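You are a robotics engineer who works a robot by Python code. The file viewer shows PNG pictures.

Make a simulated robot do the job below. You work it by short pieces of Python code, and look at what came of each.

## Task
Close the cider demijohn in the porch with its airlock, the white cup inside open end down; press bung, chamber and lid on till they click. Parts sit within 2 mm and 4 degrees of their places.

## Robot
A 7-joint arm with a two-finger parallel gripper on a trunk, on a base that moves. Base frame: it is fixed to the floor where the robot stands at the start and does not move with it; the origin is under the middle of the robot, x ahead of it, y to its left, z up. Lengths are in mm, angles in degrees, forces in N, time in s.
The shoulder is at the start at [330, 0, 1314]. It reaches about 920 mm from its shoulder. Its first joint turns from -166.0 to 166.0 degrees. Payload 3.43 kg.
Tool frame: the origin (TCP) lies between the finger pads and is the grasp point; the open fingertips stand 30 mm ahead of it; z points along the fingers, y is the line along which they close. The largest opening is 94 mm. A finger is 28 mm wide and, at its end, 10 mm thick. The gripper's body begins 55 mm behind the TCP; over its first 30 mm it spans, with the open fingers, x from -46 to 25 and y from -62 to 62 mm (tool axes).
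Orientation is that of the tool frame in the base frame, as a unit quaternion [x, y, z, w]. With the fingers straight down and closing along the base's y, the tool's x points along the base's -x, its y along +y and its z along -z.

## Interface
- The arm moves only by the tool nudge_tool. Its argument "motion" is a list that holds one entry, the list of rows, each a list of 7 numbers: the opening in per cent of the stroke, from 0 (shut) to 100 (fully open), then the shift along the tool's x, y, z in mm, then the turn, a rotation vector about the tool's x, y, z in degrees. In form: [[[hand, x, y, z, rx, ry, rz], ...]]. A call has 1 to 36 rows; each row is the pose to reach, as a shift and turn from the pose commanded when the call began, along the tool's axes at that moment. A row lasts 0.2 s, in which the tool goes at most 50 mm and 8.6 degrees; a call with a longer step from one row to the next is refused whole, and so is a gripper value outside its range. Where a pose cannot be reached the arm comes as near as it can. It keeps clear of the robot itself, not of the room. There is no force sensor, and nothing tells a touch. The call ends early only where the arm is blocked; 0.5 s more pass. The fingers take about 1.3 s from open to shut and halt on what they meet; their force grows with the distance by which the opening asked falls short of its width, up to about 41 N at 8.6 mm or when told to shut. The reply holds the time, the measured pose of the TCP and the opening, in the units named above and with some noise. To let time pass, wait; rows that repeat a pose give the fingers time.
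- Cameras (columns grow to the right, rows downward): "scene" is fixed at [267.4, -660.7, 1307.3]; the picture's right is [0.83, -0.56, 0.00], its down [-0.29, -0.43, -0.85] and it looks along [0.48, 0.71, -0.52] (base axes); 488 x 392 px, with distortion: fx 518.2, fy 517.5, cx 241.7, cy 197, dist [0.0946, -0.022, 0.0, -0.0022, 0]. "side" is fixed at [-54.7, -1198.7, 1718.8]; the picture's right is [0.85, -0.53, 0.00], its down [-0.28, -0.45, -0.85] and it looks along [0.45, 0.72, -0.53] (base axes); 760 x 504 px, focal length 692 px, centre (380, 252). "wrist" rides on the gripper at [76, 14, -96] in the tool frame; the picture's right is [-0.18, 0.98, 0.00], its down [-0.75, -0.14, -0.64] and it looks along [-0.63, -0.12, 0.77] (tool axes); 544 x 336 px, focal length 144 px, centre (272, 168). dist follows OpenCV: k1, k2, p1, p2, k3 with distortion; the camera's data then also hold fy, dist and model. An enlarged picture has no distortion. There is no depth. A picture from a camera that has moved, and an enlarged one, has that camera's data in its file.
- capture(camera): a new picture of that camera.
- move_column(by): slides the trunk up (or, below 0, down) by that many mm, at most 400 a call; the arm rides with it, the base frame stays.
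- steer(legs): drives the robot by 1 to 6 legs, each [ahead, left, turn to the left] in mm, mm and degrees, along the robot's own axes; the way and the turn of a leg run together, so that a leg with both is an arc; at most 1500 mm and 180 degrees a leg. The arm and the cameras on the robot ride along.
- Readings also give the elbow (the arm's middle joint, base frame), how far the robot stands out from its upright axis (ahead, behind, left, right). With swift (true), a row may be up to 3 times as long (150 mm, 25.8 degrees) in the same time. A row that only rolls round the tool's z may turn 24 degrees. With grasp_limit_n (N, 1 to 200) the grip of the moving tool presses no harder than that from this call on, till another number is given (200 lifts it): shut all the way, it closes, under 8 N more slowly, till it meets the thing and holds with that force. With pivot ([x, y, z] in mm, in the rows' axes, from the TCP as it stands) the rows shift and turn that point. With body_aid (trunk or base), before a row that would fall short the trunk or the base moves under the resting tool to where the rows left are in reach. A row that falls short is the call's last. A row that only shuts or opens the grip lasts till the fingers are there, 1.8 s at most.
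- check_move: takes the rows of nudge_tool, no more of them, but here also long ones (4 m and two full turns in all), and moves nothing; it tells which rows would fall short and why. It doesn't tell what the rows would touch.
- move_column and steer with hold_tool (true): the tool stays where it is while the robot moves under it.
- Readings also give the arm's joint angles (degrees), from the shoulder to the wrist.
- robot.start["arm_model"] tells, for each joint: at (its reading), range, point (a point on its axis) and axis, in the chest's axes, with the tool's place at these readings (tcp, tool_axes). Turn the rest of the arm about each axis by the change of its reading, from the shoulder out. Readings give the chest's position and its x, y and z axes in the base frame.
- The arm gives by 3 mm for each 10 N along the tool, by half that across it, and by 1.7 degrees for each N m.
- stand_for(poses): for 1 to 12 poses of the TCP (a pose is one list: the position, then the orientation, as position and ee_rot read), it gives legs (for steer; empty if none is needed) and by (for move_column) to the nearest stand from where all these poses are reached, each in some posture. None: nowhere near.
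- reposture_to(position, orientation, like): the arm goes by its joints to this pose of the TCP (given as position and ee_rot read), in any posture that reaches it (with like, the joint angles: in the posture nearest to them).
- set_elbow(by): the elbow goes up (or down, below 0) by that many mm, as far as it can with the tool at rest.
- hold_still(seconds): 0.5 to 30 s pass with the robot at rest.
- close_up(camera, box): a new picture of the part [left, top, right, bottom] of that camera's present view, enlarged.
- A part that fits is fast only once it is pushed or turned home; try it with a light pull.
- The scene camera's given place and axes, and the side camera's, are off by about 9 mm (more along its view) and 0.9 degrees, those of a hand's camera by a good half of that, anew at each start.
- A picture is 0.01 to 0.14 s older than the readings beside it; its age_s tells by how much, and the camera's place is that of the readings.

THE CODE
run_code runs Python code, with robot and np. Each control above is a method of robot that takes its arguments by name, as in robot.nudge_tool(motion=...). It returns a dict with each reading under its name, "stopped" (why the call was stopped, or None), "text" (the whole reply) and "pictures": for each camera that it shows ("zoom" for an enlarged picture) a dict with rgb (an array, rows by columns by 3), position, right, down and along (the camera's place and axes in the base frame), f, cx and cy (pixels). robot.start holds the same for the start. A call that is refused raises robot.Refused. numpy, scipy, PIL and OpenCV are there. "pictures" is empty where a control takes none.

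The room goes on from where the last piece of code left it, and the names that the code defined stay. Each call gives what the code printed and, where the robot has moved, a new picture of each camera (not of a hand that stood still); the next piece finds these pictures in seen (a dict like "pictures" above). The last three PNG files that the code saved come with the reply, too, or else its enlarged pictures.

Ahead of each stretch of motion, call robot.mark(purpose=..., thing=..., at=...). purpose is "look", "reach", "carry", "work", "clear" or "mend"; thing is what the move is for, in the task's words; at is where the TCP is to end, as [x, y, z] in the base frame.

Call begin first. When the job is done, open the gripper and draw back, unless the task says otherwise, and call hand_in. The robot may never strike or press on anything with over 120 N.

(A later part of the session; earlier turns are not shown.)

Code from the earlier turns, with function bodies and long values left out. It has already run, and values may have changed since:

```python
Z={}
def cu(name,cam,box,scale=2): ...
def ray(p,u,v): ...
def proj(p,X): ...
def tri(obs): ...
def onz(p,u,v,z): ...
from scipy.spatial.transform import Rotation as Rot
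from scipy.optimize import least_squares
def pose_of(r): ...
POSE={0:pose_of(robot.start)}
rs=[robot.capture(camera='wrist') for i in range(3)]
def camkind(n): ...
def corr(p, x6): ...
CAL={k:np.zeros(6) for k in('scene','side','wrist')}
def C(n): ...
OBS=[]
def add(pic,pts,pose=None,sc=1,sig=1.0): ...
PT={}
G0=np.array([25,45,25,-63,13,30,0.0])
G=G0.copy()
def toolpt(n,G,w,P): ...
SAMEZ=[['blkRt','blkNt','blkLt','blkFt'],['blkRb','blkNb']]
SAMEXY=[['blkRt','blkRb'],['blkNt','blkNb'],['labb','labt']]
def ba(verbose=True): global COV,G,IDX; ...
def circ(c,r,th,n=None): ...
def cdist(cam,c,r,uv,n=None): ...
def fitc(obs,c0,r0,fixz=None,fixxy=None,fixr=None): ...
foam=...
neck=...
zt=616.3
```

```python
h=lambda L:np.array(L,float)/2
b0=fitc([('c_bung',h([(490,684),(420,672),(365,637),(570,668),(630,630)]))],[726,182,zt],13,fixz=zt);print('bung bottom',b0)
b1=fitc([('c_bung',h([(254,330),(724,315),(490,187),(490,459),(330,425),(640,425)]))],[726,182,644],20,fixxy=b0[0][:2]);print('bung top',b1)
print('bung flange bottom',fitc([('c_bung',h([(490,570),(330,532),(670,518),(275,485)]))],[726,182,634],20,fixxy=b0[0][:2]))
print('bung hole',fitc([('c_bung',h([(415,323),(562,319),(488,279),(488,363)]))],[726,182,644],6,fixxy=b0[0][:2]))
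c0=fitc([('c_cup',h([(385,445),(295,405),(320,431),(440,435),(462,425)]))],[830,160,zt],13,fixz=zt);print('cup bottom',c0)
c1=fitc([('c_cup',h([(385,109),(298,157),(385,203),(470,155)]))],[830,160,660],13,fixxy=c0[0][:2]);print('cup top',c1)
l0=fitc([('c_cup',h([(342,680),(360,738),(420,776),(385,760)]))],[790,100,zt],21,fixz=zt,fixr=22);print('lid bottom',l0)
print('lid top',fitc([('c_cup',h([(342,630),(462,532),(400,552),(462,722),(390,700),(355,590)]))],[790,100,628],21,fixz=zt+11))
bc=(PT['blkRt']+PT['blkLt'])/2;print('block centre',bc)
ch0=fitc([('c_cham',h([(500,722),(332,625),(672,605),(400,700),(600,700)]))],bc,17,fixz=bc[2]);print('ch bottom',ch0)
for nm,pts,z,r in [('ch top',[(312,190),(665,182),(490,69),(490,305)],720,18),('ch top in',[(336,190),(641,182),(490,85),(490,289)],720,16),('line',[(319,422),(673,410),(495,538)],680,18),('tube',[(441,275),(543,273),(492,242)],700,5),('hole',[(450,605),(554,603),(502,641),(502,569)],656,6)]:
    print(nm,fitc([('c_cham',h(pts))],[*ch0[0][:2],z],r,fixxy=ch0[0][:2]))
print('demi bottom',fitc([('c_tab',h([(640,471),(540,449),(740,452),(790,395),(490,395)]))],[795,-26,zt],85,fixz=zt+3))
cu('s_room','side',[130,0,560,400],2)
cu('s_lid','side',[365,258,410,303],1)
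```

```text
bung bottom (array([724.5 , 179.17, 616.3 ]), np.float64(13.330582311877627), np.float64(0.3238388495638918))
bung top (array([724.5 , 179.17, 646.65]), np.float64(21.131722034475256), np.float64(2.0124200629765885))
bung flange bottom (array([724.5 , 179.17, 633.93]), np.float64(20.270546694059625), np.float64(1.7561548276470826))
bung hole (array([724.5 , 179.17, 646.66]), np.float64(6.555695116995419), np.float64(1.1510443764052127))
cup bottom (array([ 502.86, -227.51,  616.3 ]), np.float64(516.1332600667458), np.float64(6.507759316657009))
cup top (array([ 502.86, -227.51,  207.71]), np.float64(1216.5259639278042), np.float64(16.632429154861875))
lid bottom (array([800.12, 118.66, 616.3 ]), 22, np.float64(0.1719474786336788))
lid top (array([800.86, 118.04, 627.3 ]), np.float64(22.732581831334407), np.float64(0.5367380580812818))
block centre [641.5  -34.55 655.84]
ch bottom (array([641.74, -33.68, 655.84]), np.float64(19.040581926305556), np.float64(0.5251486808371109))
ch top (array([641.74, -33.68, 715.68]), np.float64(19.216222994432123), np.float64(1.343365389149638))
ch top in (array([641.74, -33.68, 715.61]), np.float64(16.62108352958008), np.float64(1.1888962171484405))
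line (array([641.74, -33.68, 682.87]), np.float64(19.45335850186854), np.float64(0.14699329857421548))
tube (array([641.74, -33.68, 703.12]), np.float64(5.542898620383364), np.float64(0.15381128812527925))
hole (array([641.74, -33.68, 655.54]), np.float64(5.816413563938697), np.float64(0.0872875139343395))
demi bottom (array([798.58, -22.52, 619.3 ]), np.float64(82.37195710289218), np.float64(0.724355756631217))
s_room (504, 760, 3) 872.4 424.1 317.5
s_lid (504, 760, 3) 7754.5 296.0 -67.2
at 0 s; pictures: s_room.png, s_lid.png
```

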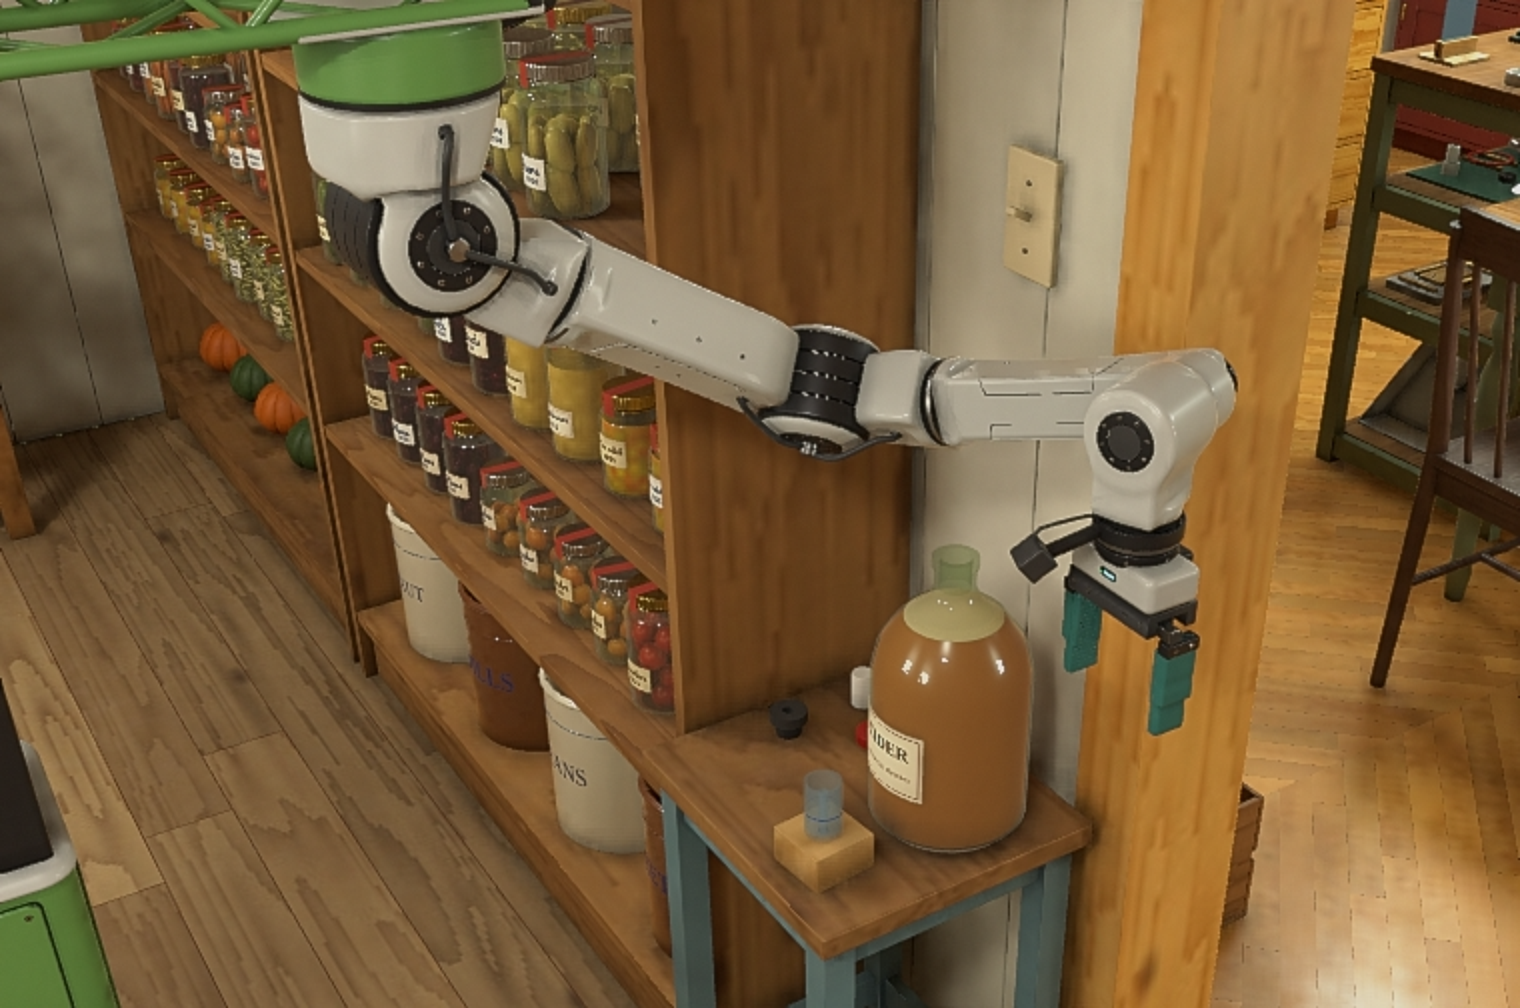

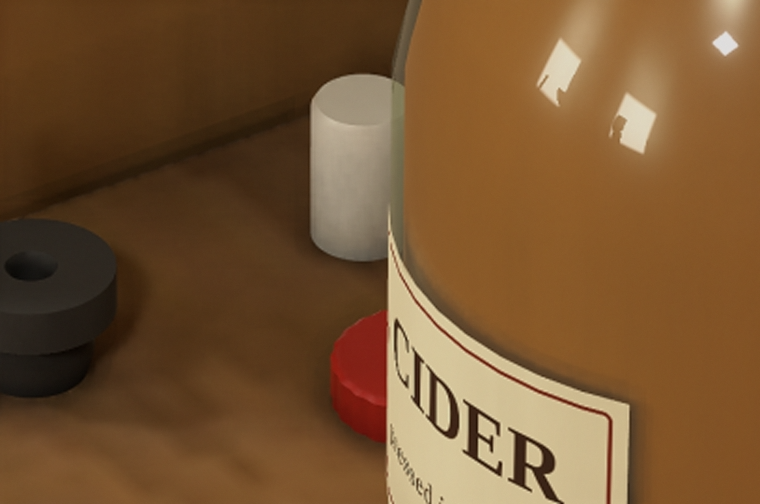

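```python
c0=fitc([('c_cup',h([(385,445),(295,405),(320,431),(440,435),(462,425)]))],[*onz(C('c_cup'),385/2,398/2,zt)],13,fixz=zt);print('cup bottom',c0)
c1=fitc([('c_cup',h([(385,109),(298,157),(385,203),(470,155)]))],[*c0[0][:2],656],12,fixxy=c0[0][:2]);print('cup top',c1)
AM=robot.start['arm_model']
def fk(q,chest=None):
    chest=np.array([329.4,0.5,1312.9]) if chest is None else np.asarray(chest,float)
    R=np.eye(3);t=np.zeros(3);pts=[];axs=[];Rs=[]
    for i in range(7):
        p=np.array(AM['point'][i]);a=np.array(AM['axis'][i]);a=a/np.linalg.norm(a)
        pts.append(R@p+t+chest);axs.append(R@a)
        Ri=Rot.from_rotvec(a*np.radians(q[i]-AM['at'][i])).as_matrix()
        t=t+R@(p-Ri@p);R=R@Ri;Rs.append((R.copy(),t+chest))
    return R@np.array(AM['tcp'])+t+chest,R@np.array(AM['tool_axes']).T,np.array(pts),np.array(axs),Rs
t,R,pts,axs,_=fk(AM['at']);print(t,pts,axs,sep='\n')
t,R,pts,axs,_=fk([0]*7);print(t,R,pts,axs,sep='\n')
cu('s_wrist','side',[400,125,560,231],2)
cu('c_wrist','scene',[300,0,488,150],2)
print(robot.check_move(motion=[[[100,0,0,-60,0,0,0],[100,100,300,-60,0,0,0],[100,12,515,300,0,0,0]]]))
```

```text
cup bottom (array([826.82, 187.42, 616.3 ]), np.float64(13.668424080919467), np.float64(0.32567842113317425))
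cup top (array([826.82, 187.42, 656.43]), np.float64(12.13203132569581), np.float64(0.6004877623407135))
[ 735.7 -335.6  983.9]
[[ 329.1    0.5 1413.2]
 [ 329.1    0.5 1313.2]
 [ 421.6    3.5 1251.4]
 [ 647.3  -23.5 1120.2]
 [ 715.  -112.2 1127.1]
 [ 735.6 -335.7 1188.9]
 [ 735.7 -335.7 1118.9]]
[[ 0.    0.   -1.  ]
 [ 0.03 -1.    0.  ]
 [ 0.83  0.03 -0.56]
 [-0.49 -0.43 -0.76]
 [ 0.36 -0.89  0.28]
 [-0.93 -0.37 -0.  ]
 [ 0.    0.   -1.  ]]
[329.2  -64.06 408.2 ]
[[-1.  0. -0.]
 [ 0.  1. -0.]
 [ 0. -0. -1.]]
[[ 329.1     0.5  1413.2 ]
 [ 329.1     0.5  1313.2 ]
 [ 329.09    0.57 1201.91]
 [ 366.66    0.53  942.16]
 [ 329.16    0.57  836.84]
 [ 329.14  -64.1   613.2 ]
 [ 329.22  -64.04  543.2 ]]
[[ 0.  0. -1.]
 [ 0. -1. -0.]
 [ 0. -0. -1.]
 [ 0. -1.  0.]
 [ 0. -0. -1.]
 [-0. -1.  0.]
 [-0. -0. -1.]]
s_wrist (504, 760, 3) 3288.7 -95.0 603.5
c_wrist (392, 488, 3) 1367.7 -151.8 513.6
{'stopped': None, 'text': 'every row is in reach', 'every row is in reach': '', 'pictures': {}}
at 0 s; pictures: scene, wrist, side, s_wrist.png, c_wrist.png
```

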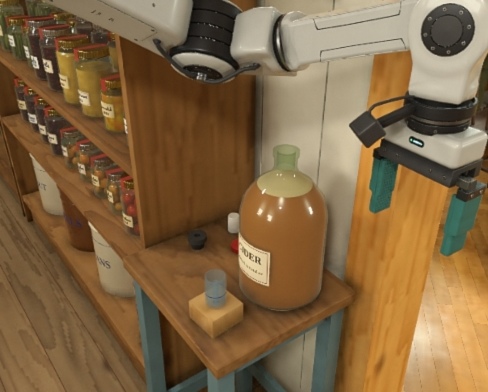

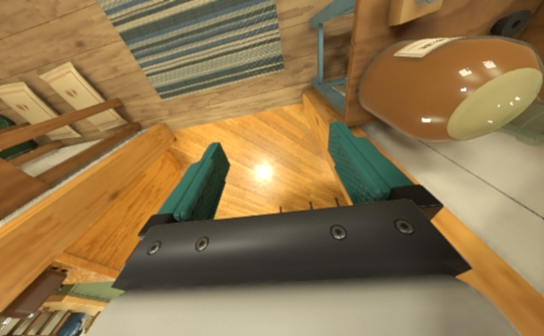

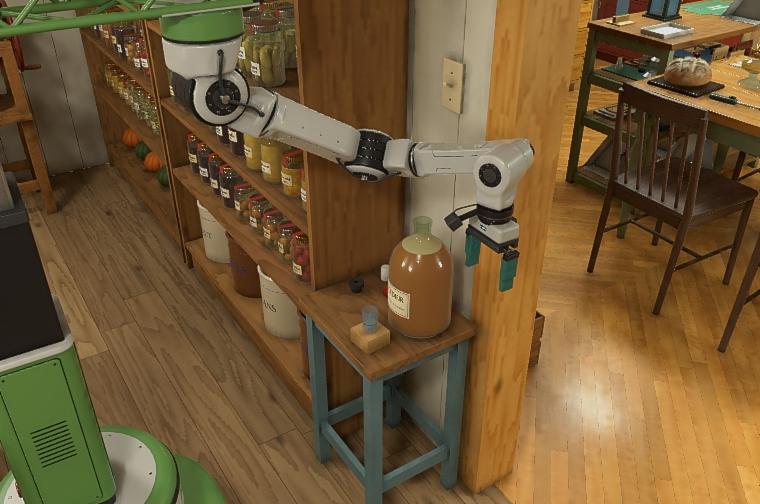

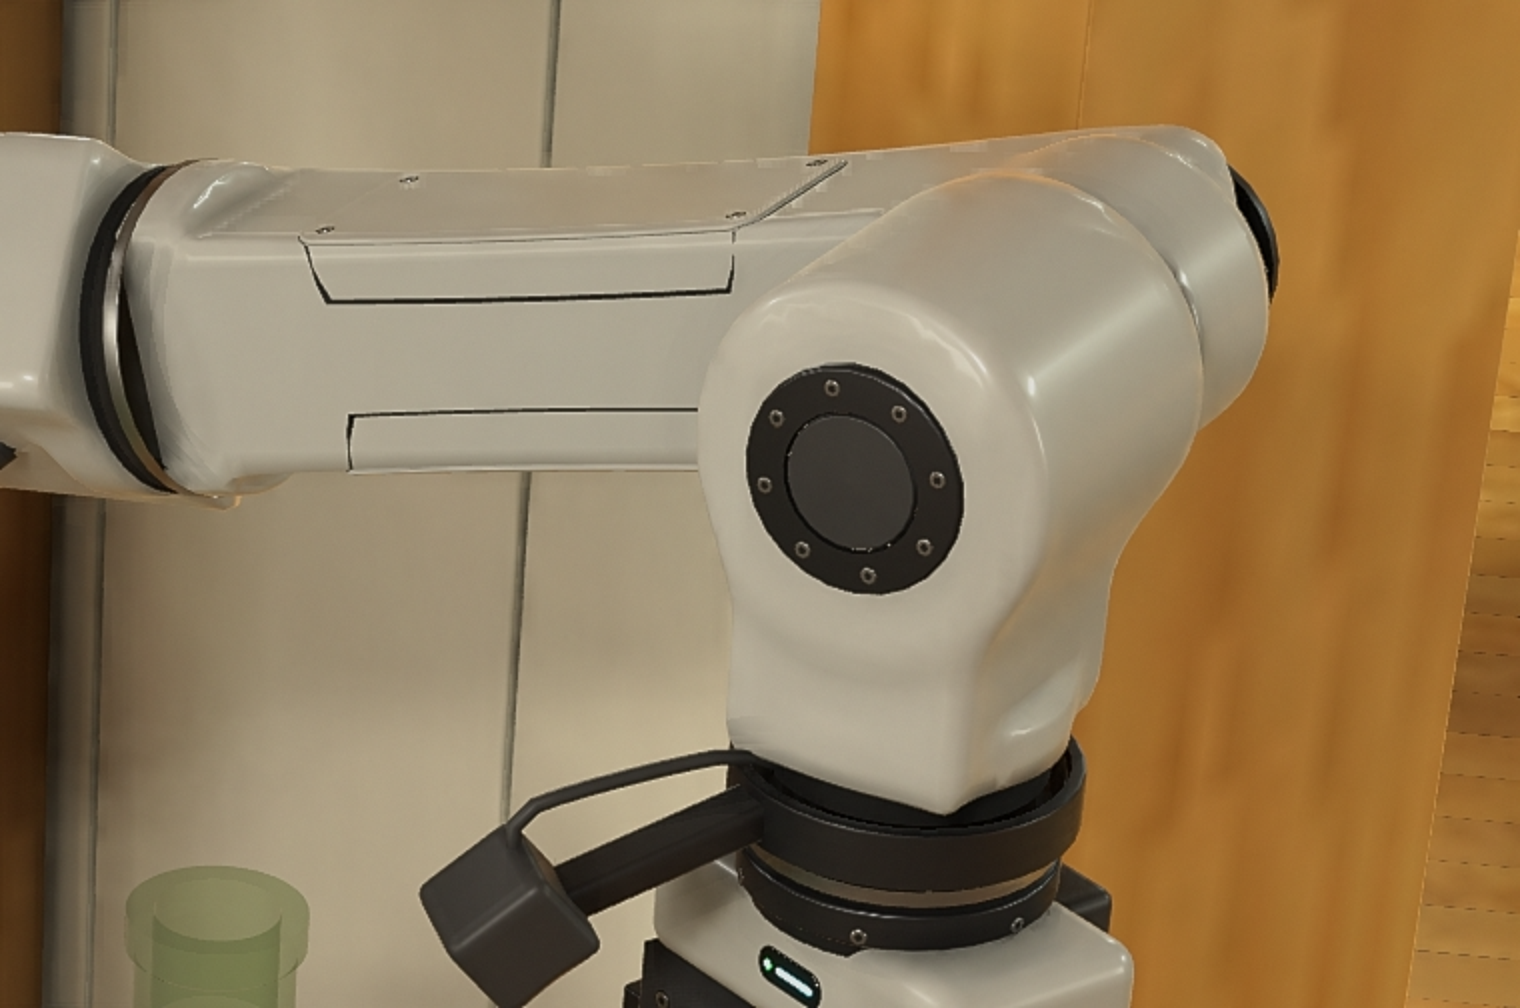

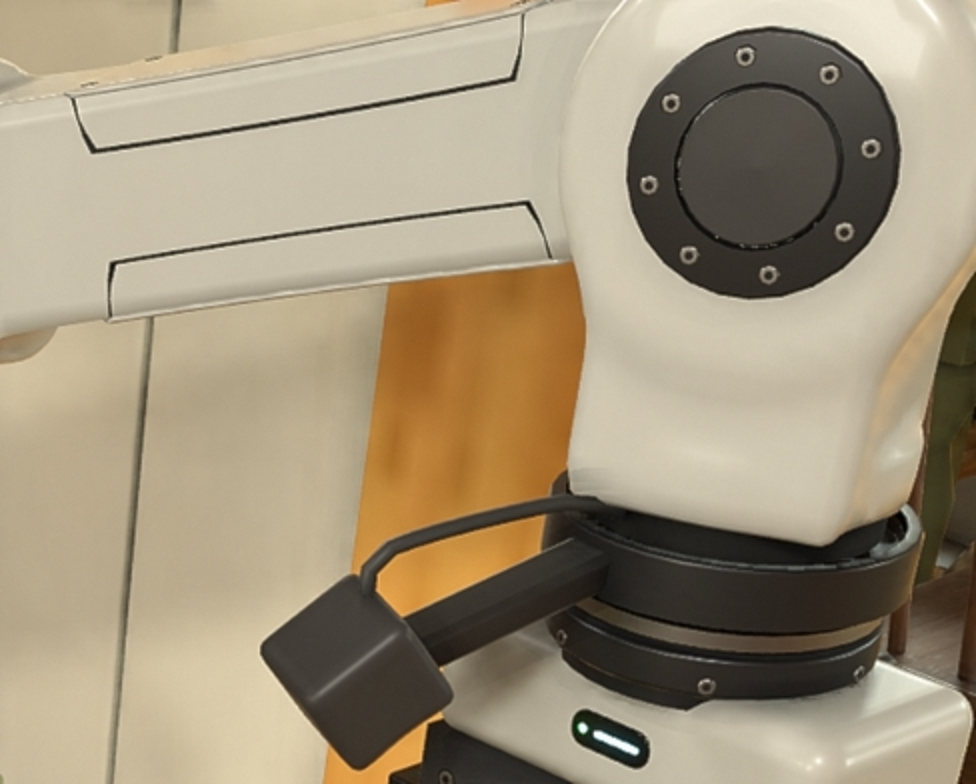

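```python
cu('s_floor','side',[290,370,490,503],2)
cu('s_sw','side',[380,20,520,160],1)
# wrist housing along joint 6
t,R,pts,axs,_=fk(AM['at']);W=POSE[0][0]+np.array([0,0,205.]);a6=axs[5]
for s in (-110,-100,-90,-64,0,30,40,50): print(s,proj(C('s_wrist'),W+s*a6)*2,proj(C('c_wrist'),W+s*a6)*2)
```

```text
s_floor (504, 760, 3) 2623.7 342.1 -447.2
s_sw (504, 760, 3) 2492.5 128.0 835.2
-110 [1200.34  232.86] [950.51  27.87]
-100 [1178.17  248.7 ] [939.61  35.79]
-90 [1155.76  264.7 ] [928.43  43.92]
-64 [1096.41  307.1 ] [898.    66.06]
0 [943.15 416.59] [813.46 127.54]
30 [867.57 470.58] [768.27 160.4 ]
40 [841.82 488.97] [752.3  172.02]
50 [815.77 507.58] [735.84 183.99]
at 0 s; pictures: s_floor.png, s_sw.png
```

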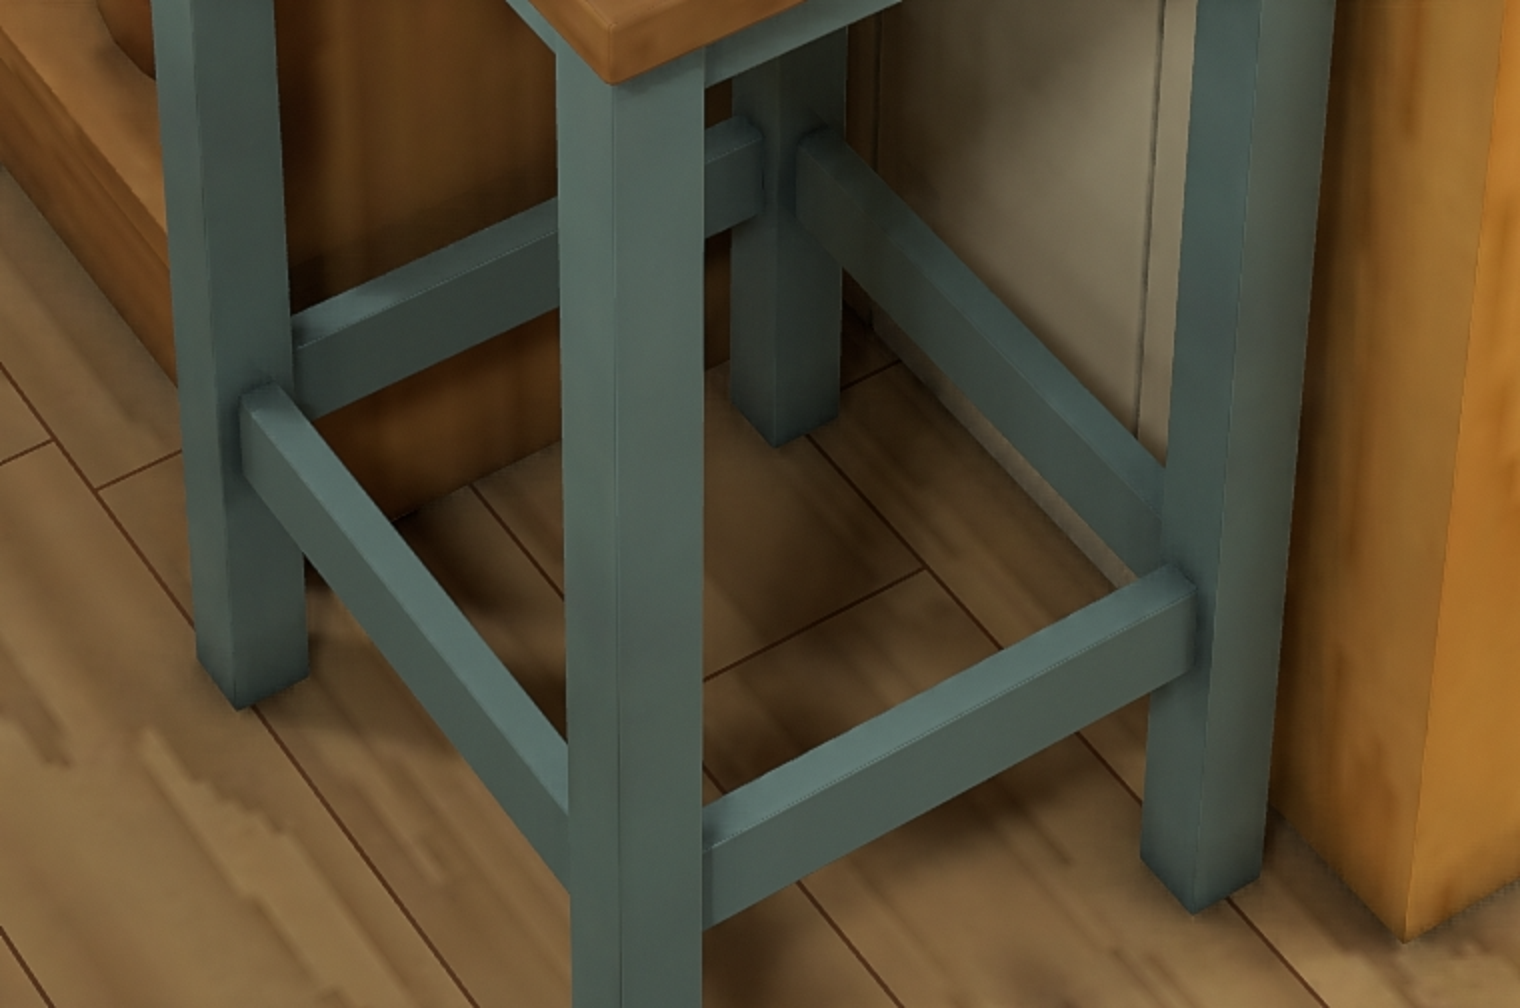

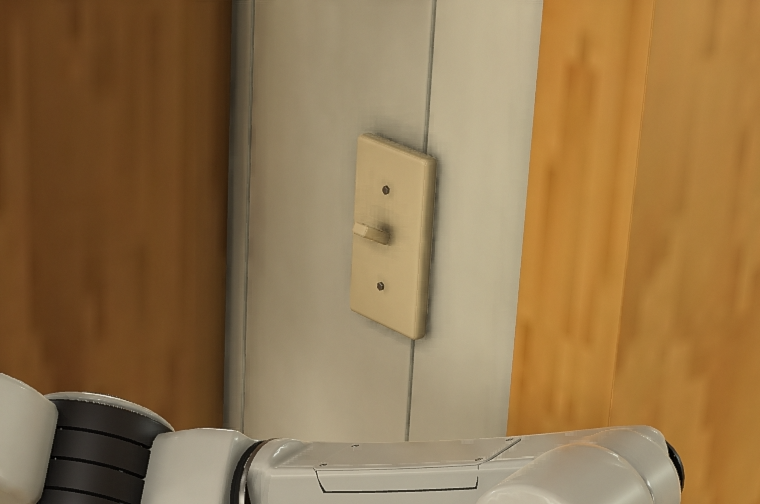

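```python
for nm,(u,v) in dict(panel1=(400,516),panel2=(560,440),panel3=(720,362),wall1=(920,380),wall2=(1120,583),post=(1406,943),post2=(1270,812),legFL=(238,711),legBL=(778,447),legBR=(1194,914),shelffront=(100,300)).items():
    print(nm,onz(C('s_floor'),u/2,v/2,0))
def onplane(p,u,v,ax,val):
    o,d=ray(p,u,v);return o+d*(val-o[ax])/d[ax]
print('switch',onplane(C('s_sw'),385,238,0,930),onplane(C('s_sw'),360,135,0,930),onplane(C('s_sw'),425,338,0,930))
for y in (245,260,280): print('panel front',y,onplane(C('c_tab'),130/2,237/2,1,y),'back',onplane(C('s_sw'),232,100,1,y))
```

```text
panel1 [695.37 238.67   0.  ]
panel2 [777.33 240.8    0.  ]
panel3 [862.74 244.05   0.  ]
wall1 [933.37 187.9    0.  ]
wall2 [940.32  44.18  -0.  ]
post [ 927.91 -168.2     0.  ]
post2 [921.07 -87.67   0.  ]
legFL [585.36 179.4    0.  ]
legBL [857.34 186.99   0.  ]
legBR [ 864.21 -112.65    0.  ]
shelffront [642.05 424.42   0.  ]
switch [ 930.     69.22 1195.57] [ 930.    102.21 1255.2 ] [ 930.     20.47 1142.38]
panel front 245 [628.32 245.   609.72] back [ 924.89  245.   1245.3 ]
panel front 260 [634.2  260.   598.03] back [ 935.03  260.   1240.37]
panel front 280 [642.05 280.   582.44] back [ 948.54  280.   1233.81]
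at 0 s; pictures: none, as the robot has not moved
```

```python
t0,R0,_=POSE[0]
cube=tri([(C('c_wrist'),357/2,670/2),(C('s_wrist'),510/2,918/2)]);print(cube)
o,d=ray(C('c_wrist'),357/2,670/2);
wc=C('w_a');cc=wc['position']-wc['along']*15;print('wrist cam in tool',R0.T@(wc['position']-t0), proj(C('c_wrist'),wc['position'])*2,proj(C('c_wrist'),Z['w_a']['position'])*2)
DEMI=np.array([797.,-24.])
def sdf_box(P,lo,hi):
    d=np.maximum(np.array(lo)-P,P-np.array(hi));return np.linalg.norm(np.maximum(d,0),axis=1)+np.minimum(d.max(1),0)
def sdf_rev(P,c,prof):
    r=np.linalg.norm(P[:,:2]-c,axis=1);z=P[:,2];Q=np.stack([r,z],1);best=np.full(len(P),1e9)
    prof=np.array(prof,float)
    for a,b in zip(prof[:-1],prof[1:]):
        s=np.clip((Q-a)@(b-a)/((b-a)@(b-a)),0,1);best=np.minimum(best,np.linalg.norm(Q-a-s[:,None]*(b-a),axis=1))
    ins=(r<np.interp(z,prof[:-1,1],prof[:-1,0]))&(z<prof[-1,1])
    return np.where(ins,-best,best)
TOP=917
def obst(P,top=None):
    top=top or TOP
    return {'panel':sdf_box(P,[620,240,0],[1000,2000,2200]),'wall':920-P[:,0],
      'demi':sdf_rev(P,DEMI,[(84,616),(84,790),(76,820),(55,852),(24,882),(24,top),(0,top)]),
      'table':sdf_box(P,[572,-136,0],[910,237,616.3]),'cham':sdf_box(P,[602,-73,616],[681,5,716])}
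def spheres(q,chest=None,w=60):
    t,R,p,a,_=fk(q,chest);S=[]
    def cap(n,A,B,r,k=6):
        for s in np.linspace(0,1,k): S.append((n,A+(B-A)*s,r))
    cap('upper',p[1],p[3],52);cap('elbow',p[3]-a[3]*35,p[3]+a[3]*35,62,3)
    cap('fore',p[4],p[5]-a[5]*72,46,8)
    for s in (-108,-75,-30,30):
        for th in np.arange(8)*np.pi/4:
            e1=R[:,2];e2=np.cross(a[5],e1);S.append(('wrist',p[5]+a[5]*s+(30 if s>-100 else 24)*(np.cos(th)*e1+np.sin(th)*e2),11))
    cap('flange',p[5],t-R[:,2]*120,45,4)
    for x in (-41,20):
        for y in (-47,0,47):
            for z in (-60,-105): S.append(('body',t+R@[x,y,z],6))
    S.append(('cam',t+R@[80,15,-101],26))
    for y in (-1,1):
        for x in (-10,10):
            for z in (-50,-20,5): S.append(('fing',t+R@[x,y*(w/2+11),z],5))
    return [s[0] for s in S],np.array([s[1] for s in S]),np.array([s[2] for s in S])
def clear(q,chest=None,w=60,top=None,skip=()):
    n,P,r=spheres(q,chest,w);out={}
    for k,d in obst(P,top).items():
        if k in skip: continue
        d=d-r;i=np.argmin(d);out[k]=(round(float(d[i])),n[i])
    return out
RNG=np.array(AM['range'])
def jac(q,chest):
    t,R,p,a,_=fk(q,chest);return t,R,np.vstack([np.cross(a,t-p).T,a.T*300])
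def ik(q,pos,Rd,chest=None,it=60,q3=None):
    q=np.array(q,float)
    for _ in range(it):
        t,R,J=jac(q,chest);e=np.r_[pos-t,300*Rot.from_matrix(Rd@R.T).as_rotvec()]
        if q3 is not None: J=np.vstack([J,300*np.eye(7)[2]]);e=np.r_[e,300*np.radians(q3-q[2])]
        if np.linalg.norm(e)<.02: break
        dq=np.degrees(J.T@np.linalg.solve(J@J.T+25*np.eye(len(e)),e));dq*=min(1,12/np.abs(dq).max())
        q=np.clip(q+dq,RNG[:,0],RNG[:,1])
    return q,np.linalg.norm(e)
def orient(az,tilt):
    # fingers point down and, by tilt, toward the azimuth az; the camera is on the near, low side
    a=np.radians(az);tl=np.radians(tilt);f=np.array([np.cos(a),np.sin(a),0])
    z=f*np.sin(tl)+np.array([0,0,-1])*np.cos(tl);y=np.array([-np.sin(a),np.cos(a),0]);return np.stack([np.cross(y,z),y,z],1)
CH=np.array([329.4,.5,1312.9])
for nm,tip,w in (('bung',[724.5,179,637],60),('cup',[827,187,648],44),('lid',[800,118,621],62)):
  for tilt in (0,10,15,20,25,30):
    best=[]
    for dz in (0,-100):
      for az in (0,15,30,45,60,75):
        for q3 in (0,-20,-40,-60):
            Rd=orient(az,tilt);ch=CH+[0,0,dz];q,e=ik([-20,25,q3,50,0,-70,0],np.array(tip)-Rd[:,2]*30,Rd,ch,q3=q3)
            if e>1: continue
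            c=clear(q,ch,w,top=990 if nm!='bung' else 917,skip=('table',));best.append((min(v[0] for v in c.values()),dz,az,q3,q.round(),c))
    best.sort(key=lambda b:-b[0])
    for b in best[:2]: print(nm,tilt,b)
```

```text
(array([ 651.8, -321.4, 1096.3]), [0.2, 0.2])
wrist cam in tool [ 69.02  10.2  -84.48] [416.4  794.13] [382.59 739.32]
bung 0 (-44, 0, 0, -60, array([ 13.,  15., -60.,  73.,  13., -81.,  44.]), {'panel': (-44, 'wrist'), 'wall': (142, 'wrist'), 'demi': (69, 'body'), 'cham': (124, 'body')})
bung 0 (-44, 0, 15, -60, array([ 13.,  15., -60.,  73.,  13., -81.,  29.]), {'panel': (-44, 'wrist'), 'wall': (138, 'body'), 'demi': (79, 'body'), 'cham': (123, 'body')})
bung 10 (-10, -100, 75, -60, array([ 25.,   8., -60.,  97.,  13., -93., -38.]), {'panel': (-10, 'wrist'), 'wall': (138, 'body'), 'demi': (47, 'cam'), 'cham': (62, 'cam')})
bung 10 (-11, 0, 75, -60, array([ 22.,   9., -60.,  79.,  15., -76., -39.]), {'panel': (-11, 'wrist'), 'wall': (138, 'body'), 'demi': (47, 'cam'), 'cham': (62, 'cam')})
bung 15 (7, -100, 75, -60, array([ 29.,   5., -60.,  99.,  15., -91., -42.]), {'panel': (7, 'wrist'), 'wall': (140, 'body'), 'demi': (43, 'cam'), 'cham': (49, 'cam')})
bung 15 (6, 0, 75, -60, array([ 26.,   7., -60.,  80.,  17., -73., -44.]), {'panel': (6, 'wrist'), 'wall': (140, 'body'), 'demi': (43, 'cam'), 'cham': (49, 'cam')})
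bung 20 (24, -100, 75, -40, array([ 14.,   2., -40., 100.,  16., -89., -48.]), {'panel': (24, 'wrist'), 'wall': (142, 'body'), 'demi': (39, 'cam'), 'cham': (38, 'cam')})
bung 20 (24, -100, 75, -60, array([ 34.,   3., -60., 100.,  17., -88., -47.]), {'panel': (24, 'wrist'), 'wall': (142, 'body'), 'demi': (39, 'cam'), 'cham': (38, 'cam')})
bung 25 (31, -100, 60, 0, array([-25.,  -3.,   0., 104.,  14., -80., -35.]), {'panel': (31, 'wrist'), 'wall': (149, 'body'), 'demi': (44, 'body'), 'cham': (45, 'cam')})
bung 25 (31, -100, 60, -20, array([ -4.,  -3., -20., 104.,  14., -81., -36.]), {'panel': (31, 'wrist'), 'wall': (149, 'body'), 'demi': (44, 'body'), 'cham': (45, 'cam')})
bung 30 (39, 0, 60, 0, array([-23.,  -3.,   0.,  85.,  20., -60., -44.]), {'panel': (39, 'fing'), 'wall': (154, 'body'), 'demi': (39, 'body'), 'cham': (39, 'cam')})
bung 30 (39, 0, 60, -20, array([ -2.,  -3., -20.,  85.,  20., -60., -45.]), {'panel': (39, 'fing'), 'wall': (154, 'body'), 'demi': (39, 'body'), 'cham': (39, 'cam')})
cup 0 (-49, -100, 0, -60, array([  9.,  32., -60.,  74.,  27., -91.,  47.]), {'panel': (-49, 'wrist'), 'wall': (40, 'wrist'), 'demi': (74, 'body'), 'cham': (127, 'fore')})
cup 0 (-49, -100, 15, -60, array([  9.,  32., -60.,  74.,  27., -91.,  32.]), {'panel': (-49, 'wrist'), 'wall': (35, 'body'), 'demi': (72, 'body'), 'cham': (127, 'fore')})
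cup 10 (-13, -100, 75, -60, array([ 16.,  28., -60.,  80.,  29., -86., -32.]), {'panel': (-13, 'wrist'), 'wall': (35, 'body'), 'demi': (7, 'cam'), 'cham': (110, 'fore')})
cup 10 (-16, 0, 75, -60, array([  8.,  30., -60.,  58.,  32., -67., -36.]), {'panel': (-16, 'wrist'), 'wall': (35, 'body'), 'demi': (7, 'cam'), 'cham': (119, 'cam')})
cup 15 (-1, -100, 60, -60, array([ 19.,  23., -60.,  84.,  25., -82., -19.]), {'panel': (-1, 'wrist'), 'wall': (38, 'body'), 'demi': (18, 'cam'), 'cham': (99, 'fore')})
cup 15 (-2, 0, 75, -60, array([ 12.,  28., -60.,  61.,  34., -65., -39.]), {'panel': (2, 'wrist'), 'wall': (37, 'body'), 'demi': (-2, 'cam'), 'cham': (109, 'cam')})
cup 20 (12, -100, 60, -60, array([ 23.,  21., -60.,  87.,  25., -78., -22.]), {'panel': (14, 'wrist'), 'wall': (42, 'body'), 'demi': (12, 'cam'), 'cham': (90, 'cam')})
cup 20 (11, 0, 60, -60, array([ 16.,  23., -60.,  66.,  28., -60., -26.]), {'panel': (11, 'wrist'), 'wall': (42, 'body'), 'demi': (12, 'cam'), 'cham': (90, 'cam')})
cup 25 (12, -100, 45, -60, array([ 25.,  15., -60.,  90.,  17., -73., -10.]), {'panel': (12, 'wrist'), 'wall': (54, 'body'), 'demi': (31, 'wrist'), 'cham': (87, 'cam')})
cup 25 (11, 0, 45, -60, array([ 20.,  17., -60.,  70.,  19., -54., -10.]), {'panel': (11, 'wrist'), 'wall': (54, 'body'), 'demi': (31, 'wrist'), 'cham': (87, 'cam')})
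cup 30 (20, 0, 45, -60, array([ 23.,  14., -60.,  71.,  20., -50., -14.]), {'panel': (20, 'body'), 'wall': (60, 'body'), 'demi': (23, 'wrist'), 'cham': (79, 'cam')})
cup 30 (20, -100, 45, -40, array([ 12.,   9., -40.,  91.,  15., -69., -18.]), {'panel': (20, 'wrist'), 'wall': (60, 'body'), 'demi': (23, 'flange'), 'cham': (79, 'cam')})
lid 0 (7, 0, 0, -40, array([  2.,  23., -40.,  55.,  15., -74.,  32.]), {'panel': (7, 'wrist'), 'wall': (68, 'wrist'), 'demi': (7, 'body'), 'cham': (113, 'cam')})
lid 0 (7, 0, 0, -60, array([ 12.,  26., -60.,  57.,  23., -72.,  38.]), {'panel': (11, 'wrist'), 'wall': (67, 'wrist'), 'demi': (7, 'body'), 'cham': (113, 'cam')})
lid 10 (7, 0, 0, -40, array([  5.,  15., -40.,  64.,   4., -67.,  34.]), {'panel': (8, 'wrist'), 'wall': (89, 'body'), 'demi': (7, 'body'), 'cham': (100, 'body')})
lid 10 (7, 0, 0, -60, array([ 17.,  18., -60.,  65.,  10., -67.,  39.]), {'panel': (12, 'wrist'), 'wall': (89, 'body'), 'demi': (7, 'body'), 'cham': (100, 'body')})
lid 15 (5, 0, 0, -20, array([ -9.,  11., -20.,  65.,  -4., -63.,  31.]), {'panel': (6, 'wrist'), 'wall': (98, 'body'), 'demi': (5, 'body'), 'cham': (91, 'body')})
lid 15 (5, 0, 0, -40, array([  6.,  12., -40.,  66.,  -1., -63.,  35.]), {'panel': (9, 'wrist'), 'wall': (98, 'body'), 'demi': (5, 'body'), 'cham': (91, 'body')})
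lid 20 (5, 0, 0, 0, array([-26.,   8.,  -0.,  67., -10., -57.,  30.]), {'panel': (5, 'wrist'), 'wall': (106, 'body'), 'demi': (5, 'body'), 'cham': (83, 'body')})
lid 20 (5, 0, 0, -20, array([ -9.,   8., -20.,  67.,  -8., -58.,  33.]), {'panel': (7, 'wrist'), 'wall': (106, 'body'), 'demi': (5, 'body'), 'cham': (83, 'body')})
lid 25 (5, 0, 0, 0, array([-27.,   6.,   0.,  68., -14., -52.,  33.]), {'panel': (8, 'wrist'), 'wall': (115, 'body'), 'demi': (5, 'body'), 'cham': (75, 'body')})
lid 25 (5, 0, 0, -20, array([ -9.,   6., -20.,  68., -13., -52.,  36.]), {'panel': (9, 'wrist'), 'wall': (115, 'body'), 'demi': (5, 'body'), 'cham': (75, 'body')})
lid 30 (5, 0, 0, 0, array([-28.,   4.,   0.,  68., -19., -46.,  38.]), {'panel': (11, 'wrist'), 'wall': (119, 'fing'), 'demi': (5, 'body'), 'cham': (69, 'body')})
lid 30 (5, 0, 0, -20, array([-10.,   4., -20.,  68., -18., -46.,  40.]), {'panel': (13, 'wrist'), 'wall': (119, 'fing'), 'demi': (5, 'body'), 'cham': (69, 'body')})
at 0 s; pictures: none, as the robot has not moved
```

```python
q0=np.array(AM['at'])
Rb=orient(70,20);tipb=np.array([724.5,179,638])
for q3 in (-20,-30,-40):
  for back in (130,170):
    via=tipb-Rb[:,2]*(30+back)
    qv,e=ik([0,10,q3,80,10,-80,-40],via,Rb,CH,q3=q3);print('via',via.round(),qv.round(),round(e,2),clear(qv,CH,60))
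    worst={}
    for s in np.linspace(0,1,21):
        q=q0+(qv-q0)*s
        for k,v in clear(q,CH,94).items():
            if k not in worst or v[0]<worst[k][0]: worst[k]=v+(round(s,2),)
    print('   path',worst)
for s in np.linspace(0,1,11):
    t,R,p,a,_=fk(q0+(qv-q0)*s);print(t.round(),R[:,2].round(2),p[3].round())
for nm,z in (('bung',925),('bung+',960),('cham+',1020),('cup+',1045)):
  for az,tilt in ((0,20),(20,20),(40,20),(20,28),(0,0),(0,10)):
    Rd=orient(az,tilt)
    for q3 in (-30,):
        q,e=ik([20,10,q3,100,-10,-100,10],np.array([797,-24,z])-Rd[:,2]*30,Rd,CH,q3=q3);print(nm,az,tilt,q.round(),round(e,1),clear(q,CH,45,skip=('table','cham','demi')))
```

```text
via [706. 128. 788.] [  1.  -2. -20. 109.  15. -93. -48.] 0.0 {'panel': (60, 'wrist'), 'wall': (158, 'body'), 'demi': (37, 'body'), 'table': (159, 'fing'), 'cham': (116, 'cam')}
   path {'panel': (60, 'wrist', np.float64(1.0)), 'wall': (37, 'fing', np.float64(0.65)), 'demi': (-42, 'fing', np.float64(0.9)), 'table': (159, 'fing', np.float64(1.0)), 'cham': (101, 'fing', np.float64(0.9))}
via [701. 115. 826.] [   3.   -2.  -20.  115.   15. -100.  -48.] 0.0 {'panel': (73, 'wrist'), 'wall': (163, 'body'), 'demi': (48, 'fing'), 'table': (197, 'fing'), 'cham': (141, 'fing')}
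   path {'panel': (73, 'wrist', np.float64(1.0)), 'wall': (52, 'fing', np.float64(0.65)), 'demi': (-32, 'fing', np.float64(0.9)), 'table': (197, 'fing', np.float64(1.0)), 'cham': (123, 'fing', np.float64(0.9))}
via [706. 128. 788.] [ 11.  -3. -30. 109.  14. -93. -49.] 0.0 {'panel': (60, 'wrist'), 'wall': (158, 'body'), 'demi': (37, 'body'), 'table': (159, 'fing'), 'cham': (116, 'cam')}
   path {'panel': (60, 'wrist', np.float64(1.0)), 'wall': (41, 'fing', np.float64(0.65)), 'demi': (-50, 'fing', np.float64(0.9)), 'table': (159, 'fing', np.float64(1.0)), 'cham': (94, 'fing', np.float64(0.9))}
via [701. 115. 826.] [  13.   -3.  -30.  115.   15. -100.  -49.] 0.0 {'panel': (73, 'wrist'), 'wall': (163, 'body'), 'demi': (48, 'fing'), 'table': (197, 'fing'), 'cham': (141, 'fing')}
   path {'panel': (73, 'wrist', np.float64(1.0)), 'wall': (56, 'fing', np.float64(0.65)), 'demi': (-39, 'fing', np.float64(0.9)), 'table': (197, 'fing', np.float64(1.0)), 'cham': (118, 'fing', np.float64(0.9))}
via [706. 128. 788.] [ 22.  -3. -40. 109.  14. -94. -50.] 0.0 {'panel': (60, 'wrist'), 'wall': (158, 'body'), 'demi': (37, 'body'), 'table': (159, 'fing'), 'cham': (116, 'cam')}
   path {'panel': (60, 'wrist', np.float64(1.0)), 'wall': (48, 'fing', np.float64(0.65)), 'demi': (-59, 'fing', np.float64(0.9)), 'table': (159, 'fing', np.float64(1.0)), 'cham': (87, 'fing', np.float64(0.9))}
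via [701. 115. 826.] [  23.   -3.  -40.  115.   14. -101.  -49.] 0.0 {'panel': (73, 'wrist'), 'wall': (163, 'body'), 'demi': (48, 'fing'), 'table': (197, 'fing'), 'cham': (141, 'fing')}
   path {'panel': (73, 'wrist', np.float64(1.0)), 'wall': (62, 'fing', np.float64(0.65)), 'demi': (-47, 'fing', np.float64(0.9)), 'table': (197, 'fing', np.float64(1.0)), 'cham': (113, 'fing', np.float64(0.9))}
[ 736. -336.  984.] [ 0.  0. -1.] [ 647.  -24. 1120.]
[ 739. -359.  999.] [ 0.03 -0.14 -0.99] [ 628.  -34. 1093.]
[ 750. -366. 1009.] [ 0.08 -0.25 -0.97] [ 606.  -41. 1067.]
[ 766. -357. 1011.] [ 0.13 -0.32 -0.94] [ 581.  -46. 1042.]
[ 784. -332. 1002.] [ 0.18 -0.35 -0.92] [ 554.  -47. 1019.]
[ 800. -291.  981.] [ 0.23 -0.34 -0.91] [524. -45. 998.]
[ 809. -234.  949.] [ 0.27 -0.27 -0.92] [491. -39. 980.]
[ 805. -163.  912.] [ 0.29 -0.17 -0.94] [457. -30. 964.]
[787. -79. 874.] [ 0.27 -0.03 -0.96] [421. -17. 952.]
[752.  15. 843.] [ 0.21  0.14 -0.97] [385.  -1. 944.]
[701. 115. 826.] [ 0.12  0.32 -0.94] [348.  19. 941.]
bung 0 20 [  21.   12.  -30.  120.    3. -111.   11.] 0.0 {'panel': (142, 'wrist'), 'wall': (109, 'body')}
bung 20 20 [  25.   13.  -30.  121.   12. -112.   -8.] 0.0 {'panel': (170, 'wrist'), 'wall': (94, 'body')}
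bung 40 20 [  28.   15.  -30.  119.   22. -114.  -26.] 0.0 {'panel': (195, 'wrist'), 'wall': (81, 'body')}
bung 20 28 [  28.    8.  -30.  125.   12. -104.  -11.] 0.0 {'panel': (180, 'wrist'), 'wall': (107, 'body')}
bung 0 0 [  19.   24.  -30.  108.   15. -115.   18.] 86.8 {'panel': (144, 'wrist'), 'wall': (45, 'body')}
bung 0 10 [  20.   18.  -30.  115.    9. -115.   15.] 34.3 {'panel': (143, 'wrist'), 'wall': (80, 'body')}
bung+ 0 20 [  20.   15.  -30.  123.    5. -115.   13.] 11.5 {'panel': (142, 'wrist'), 'wall': (105, 'body')}
bung+ 20 20 [  25.   16.  -30.  124.   15. -115.   -5.] 15.5 {'panel': (170, 'wrist'), 'wall': (89, 'body')}
bung+ 40 20 [  28.   18.  -30.  122.   25. -115.  -22.] 28.9 {'panel': (195, 'wrist'), 'wall': (72, 'body')}
bung+ 20 28 [  27.   11.  -30.  128.   14. -110.   -8.] 0.0 {'panel': (180, 'wrist'), 'wall': (107, 'body')}
bung+ 0 0 [  19.   28.  -30.  112.   19. -115.   22.] 125.6 {'panel': (145, 'wrist'), 'wall': (34, 'body')}
bung+ 0 10 [  20.   22.  -30.  118.   11. -115.   17.] 72.8 {'panel': (143, 'wrist'), 'wall': (68, 'body')}
cham+ 0 20 [  20.   23.  -30.  128.   10. -115.   17.] 80.5 {'panel': (143, 'wrist'), 'wall': (80, 'fing')}
cham+ 20 20 [  25.   24.  -30.  129.   21. -115.    1.] 78.6 {'panel': (172, 'wrist'), 'wall': (71, 'fing')}
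cham+ 40 20 [  29.   26.  -30.  127.   32. -115.  -14.] 84.0 {'panel': (199, 'wrist'), 'wall': (60, 'fing')}
cham+ 20 28 [  27.   19.  -30.  132.   19. -115.   -2.] 27.3 {'panel': (181, 'wrist'), 'wall': (97, 'fing')}
cham+ 0 0 [  20.   35.  -30.  118.   31. -115.   31.] 192.1 {'panel': (153, 'wrist'), 'wall': (23, 'body')}
cham+ 0 10 [  20.   29.  -30.  123.   19. -115.   23.] 142.3 {'panel': (147, 'wrist'), 'wall': (49, 'fing')}
cup+ 0 20 [  20.   27.  -30.  130.   13. -115.   20.] 110.8 {'panel': (145, 'wrist'), 'wall': (69, 'fing')}
cup+ 20 20 [  25.   27.  -30.  130.   25. -115.    5.] 104.8 {'panel': (174, 'wrist'), 'wall': (63, 'fing')}
cup+ 40 20 [  29.   29.  -30.  129.   37. -115.  -10.] 104.8 {'panel': (202, 'wrist'), 'wall': (54, 'fing')}
cup+ 20 28 [  27.   22.  -30.  134.   22. -115.    1.] 52.9 {'panel': (182, 'wrist'), 'wall': (87, 'fing')}
cup+ 0 0 [  22.   39.  -30.  120.   38. -115.   36.] 216.4 {'panel': (160, 'wrist'), 'wall': (22, 'body')}
cup+ 0 10 [  21.   33.  -30.  125.   24. -115.   28.] 171.3 {'panel': (150, 'wrist'), 'wall': (42, 'fing')}
at 0 s; pictures: none, as the robot has not moved
```

```python
KEY=[('bung',[724.5,179,638],70,20,60,917),('cup',[827,187,648],50,28,42,990),('lid',[800,118,621],0,10,60,990),('cham',[641.7,-33.7,695],20,15,60,930),
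 ('n_bung',[797,-24,955],20,20,42,0),('n_cham',[797,-24,1015],20,15,38,0),('n_cup',[797,-24,1035],20,28,25,0),('n_lid',[797,-24,1005],0,10,45,0)]
for dz in (0,50,95):
  for q3 in (-45,-60,-75,-90):
    print('dz',dz,'q3',q3);s=''
    for nm,tip,az,tilt,w,top in KEY:
        Rd=orient(az,tilt);ch=CH+[0,0,dz];q,e=ik([25,25,q3,90,20,-80,0],np.array(tip)-Rd[:,2]*30,Rd,ch,q3=q3)
        c=clear(q,ch,w,top=top,skip=('table','cham') if top else ('table','cham','demi'));k=min(c,key=lambda k:c[k][0])
        s+=f" {nm}: e{e:.0f} q4={q[3]:.0f} q6={q[5]:.0f} {k}{c[k][0]} |"
    print(s)
```

```text
dz 0 q3 -45
 bung: e0 q4=82 q6=-70 panel20 | cup: e0 q4=70 q6=-54 demi20 | lid: e0 q4=64 q6=-67 demi7 | cham: e0 q4=108 q6=-80 demi43 | n_bung: e2 q4=124 q6=-115 wall93 | n_cham: e83 q4=127 q6=-115 wall64 | n_cup: e26 q4=134 q6=-115 wall100 | n_lid: e108 q4=123 q6=-115 wall61 |
dz 0 q3 -60
 bung: e0 q4=82 q6=-70 panel20 | cup: e0 q4=71 q6=-52 demi19 | lid: e0 q4=65 q6=-67 demi7 | cham: e26 q4=107 q6=-81 demi25 | n_bung: e0 q4=125 q6=-113 wall94 | n_cham: e49 q4=128 q6=-115 wall73 | n_cup: e1 q4=135 q6=-115 wall106 | n_lid: e77 q4=125 q6=-115 wall71 |
dz 0 q3 -75
 bung: e0 q4=83 q6=-69 panel21 | cup: e0 q4=71 q6=-50 demi18 | lid: e0 q4=66 q6=-66 demi7 | cham: e102 q4=107 q6=-88 demi-15 | n_bung: e0 q4=126 q6=-109 wall94 | n_cham: e0 q4=129 q6=-113 wall86 | n_cup: e0 q4=136 q6=-108 wall107 | n_lid: e18 q4=126 q6=-115 wall88 |
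dz 0 q3 -90
 bung: e0 q4=83 q6=-67 panel24 | cup: e0 q4=72 q6=-46 demi16 | lid: e0 q4=68 q6=-64 demi7 | cham: e119 q4=108 q6=-98 demi-30 | n_bung: e0 q4=128 q6=-99 wall94 | n_cham: e0 q4=130 q6=-95 wall86 | n_cup: e0 q4=137 q6=-93 wall107 | n_lid: e0 q4=127 q6=-101 wall92 |
dz 50 q3 -45
 bung: e0 q4=70 q6=-60 panel20 | cup: e0 q4=56 q6=-43 demi20 | lid: e0 q4=48 q6=-55 demi7 | cham: e0 q4=99 q6=-72 demi43 | n_bung: e0 q4=119 q6=-108 wall94 | n_cham: e39 q4=123 q6=-115 wall73 | n_cup: e0 q4=130 q6=-112 wall107 | n_lid: e59 q4=119 q6=-115 wall73 |
dz 50 q3 -60
 bung: e0 q4=71 q6=-59 panel21 | cup: e0 q4=56 q6=-41 demi19 | lid: e0 q4=49 q6=-55 demi7 | cham: e33 q4=98 q6=-74 demi19 | n_bung: e0 q4=120 q6=-107 wall94 | n_cham: e20 q4=124 q6=-115 wall79 | n_cup: e0 q4=131 q6=-110 wall107 | n_lid: e43 q4=120 q6=-115 wall79 |
dz 50 q3 -75
 bung: e0 q4=71 q6=-58 panel23 | cup: e0 q4=57 q6=-38 demi18 | lid: e0 q4=51 q6=-54 demi7 | cham: e116 q4=99 q6=-80 demi-25 | n_bung: e0 q4=121 q6=-104 wall94 | n_cham: e0 q4=125 q6=-112 wall86 | n_cup: e0 q4=132 q6=-106 wall107 | n_lid: e8 q4=122 q6=-115 wall90 |
dz 50 q3 -90
 bung: e0 q4=72 q6=-55 panel27 | cup: e0 q4=58 q6=-34 demi16 | lid: e0 q4=52 q6=-52 demi7 | cham: e158 q4=102 q6=-89 demi-44 | n_bung: e0 q4=122 q6=-98 wall94 | n_cham: e0 q4=127 q6=-100 wall86 | n_cup: e0 q4=133 q6=-97 wall107 | n_lid: e0 q4=123 q6=-104 wall92 |
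dz 95 q3 -45
 bung: e0 q4=56 q6=-50 panel20 | cup: e0 q4=35 q6=-30 panel19 | lid: e4 q4=13 q6=-34 demi6 | cham: e0 q4=89 q6=-65 demi43 | n_bung: e0 q4=114 q6=-101 wall94 | n_cham: e0 q4=118 q6=-115 wall86 | n_cup: e0 q4=126 q6=-106 wall107 | n_lid: e14 q4=114 q6=-115 wall87 |
dz 95 q3 -60
 bung: e0 q4=57 q6=-48 panel21 | cup: e0 q4=36 q6=-28 demi20 | lid: e1 q4=16 q6=-35 demi7 | cham: e29 q4=88 q6=-66 demi20 | n_bung: e0 q4=115 q6=-100 wall94 | n_cham: e0 q4=119 q6=-113 wall86 | n_cup: e0 q4=127 q6=-104 wall107 | n_lid: e5 q4=115 q6=-115 wall91 |
dz 95 q3 -75
 bung: e0 q4=58 q6=-46 panel24 | cup: e0 q4=38 q6=-25 demi18 | lid: e0 q4=22 q6=-36 demi7 | cham: e107 q4=90 q6=-72 demi-12 | n_bung: e0 q4=116 q6=-98 wall94 | n_cham: e0 q4=121 q6=-109 wall86 | n_cup: e0 q4=127 q6=-102 wall107 | n_lid: e0 q4=117 q6=-112 wall92 |
dz 95 q3 -90
 bung: e0 q4=59 q6=-43 panel30 | cup: e0 q4=39 q6=-21 demi17 | lid: e0 q4=27 q6=-35 demi7 | cham: e78 q4=81 q6=-74 demi-27 | n_bung: e0 q4=117 q6=-95 wall94 | n_cham: e0 q4=122 q6=-100 wall86 | n_cup: e0 q4=129 q6=-96 wall107 | n_lid: e0 q4=119 q6=-104 wall92 |
at 0 s; pictures: none, as the robot has not moved
```

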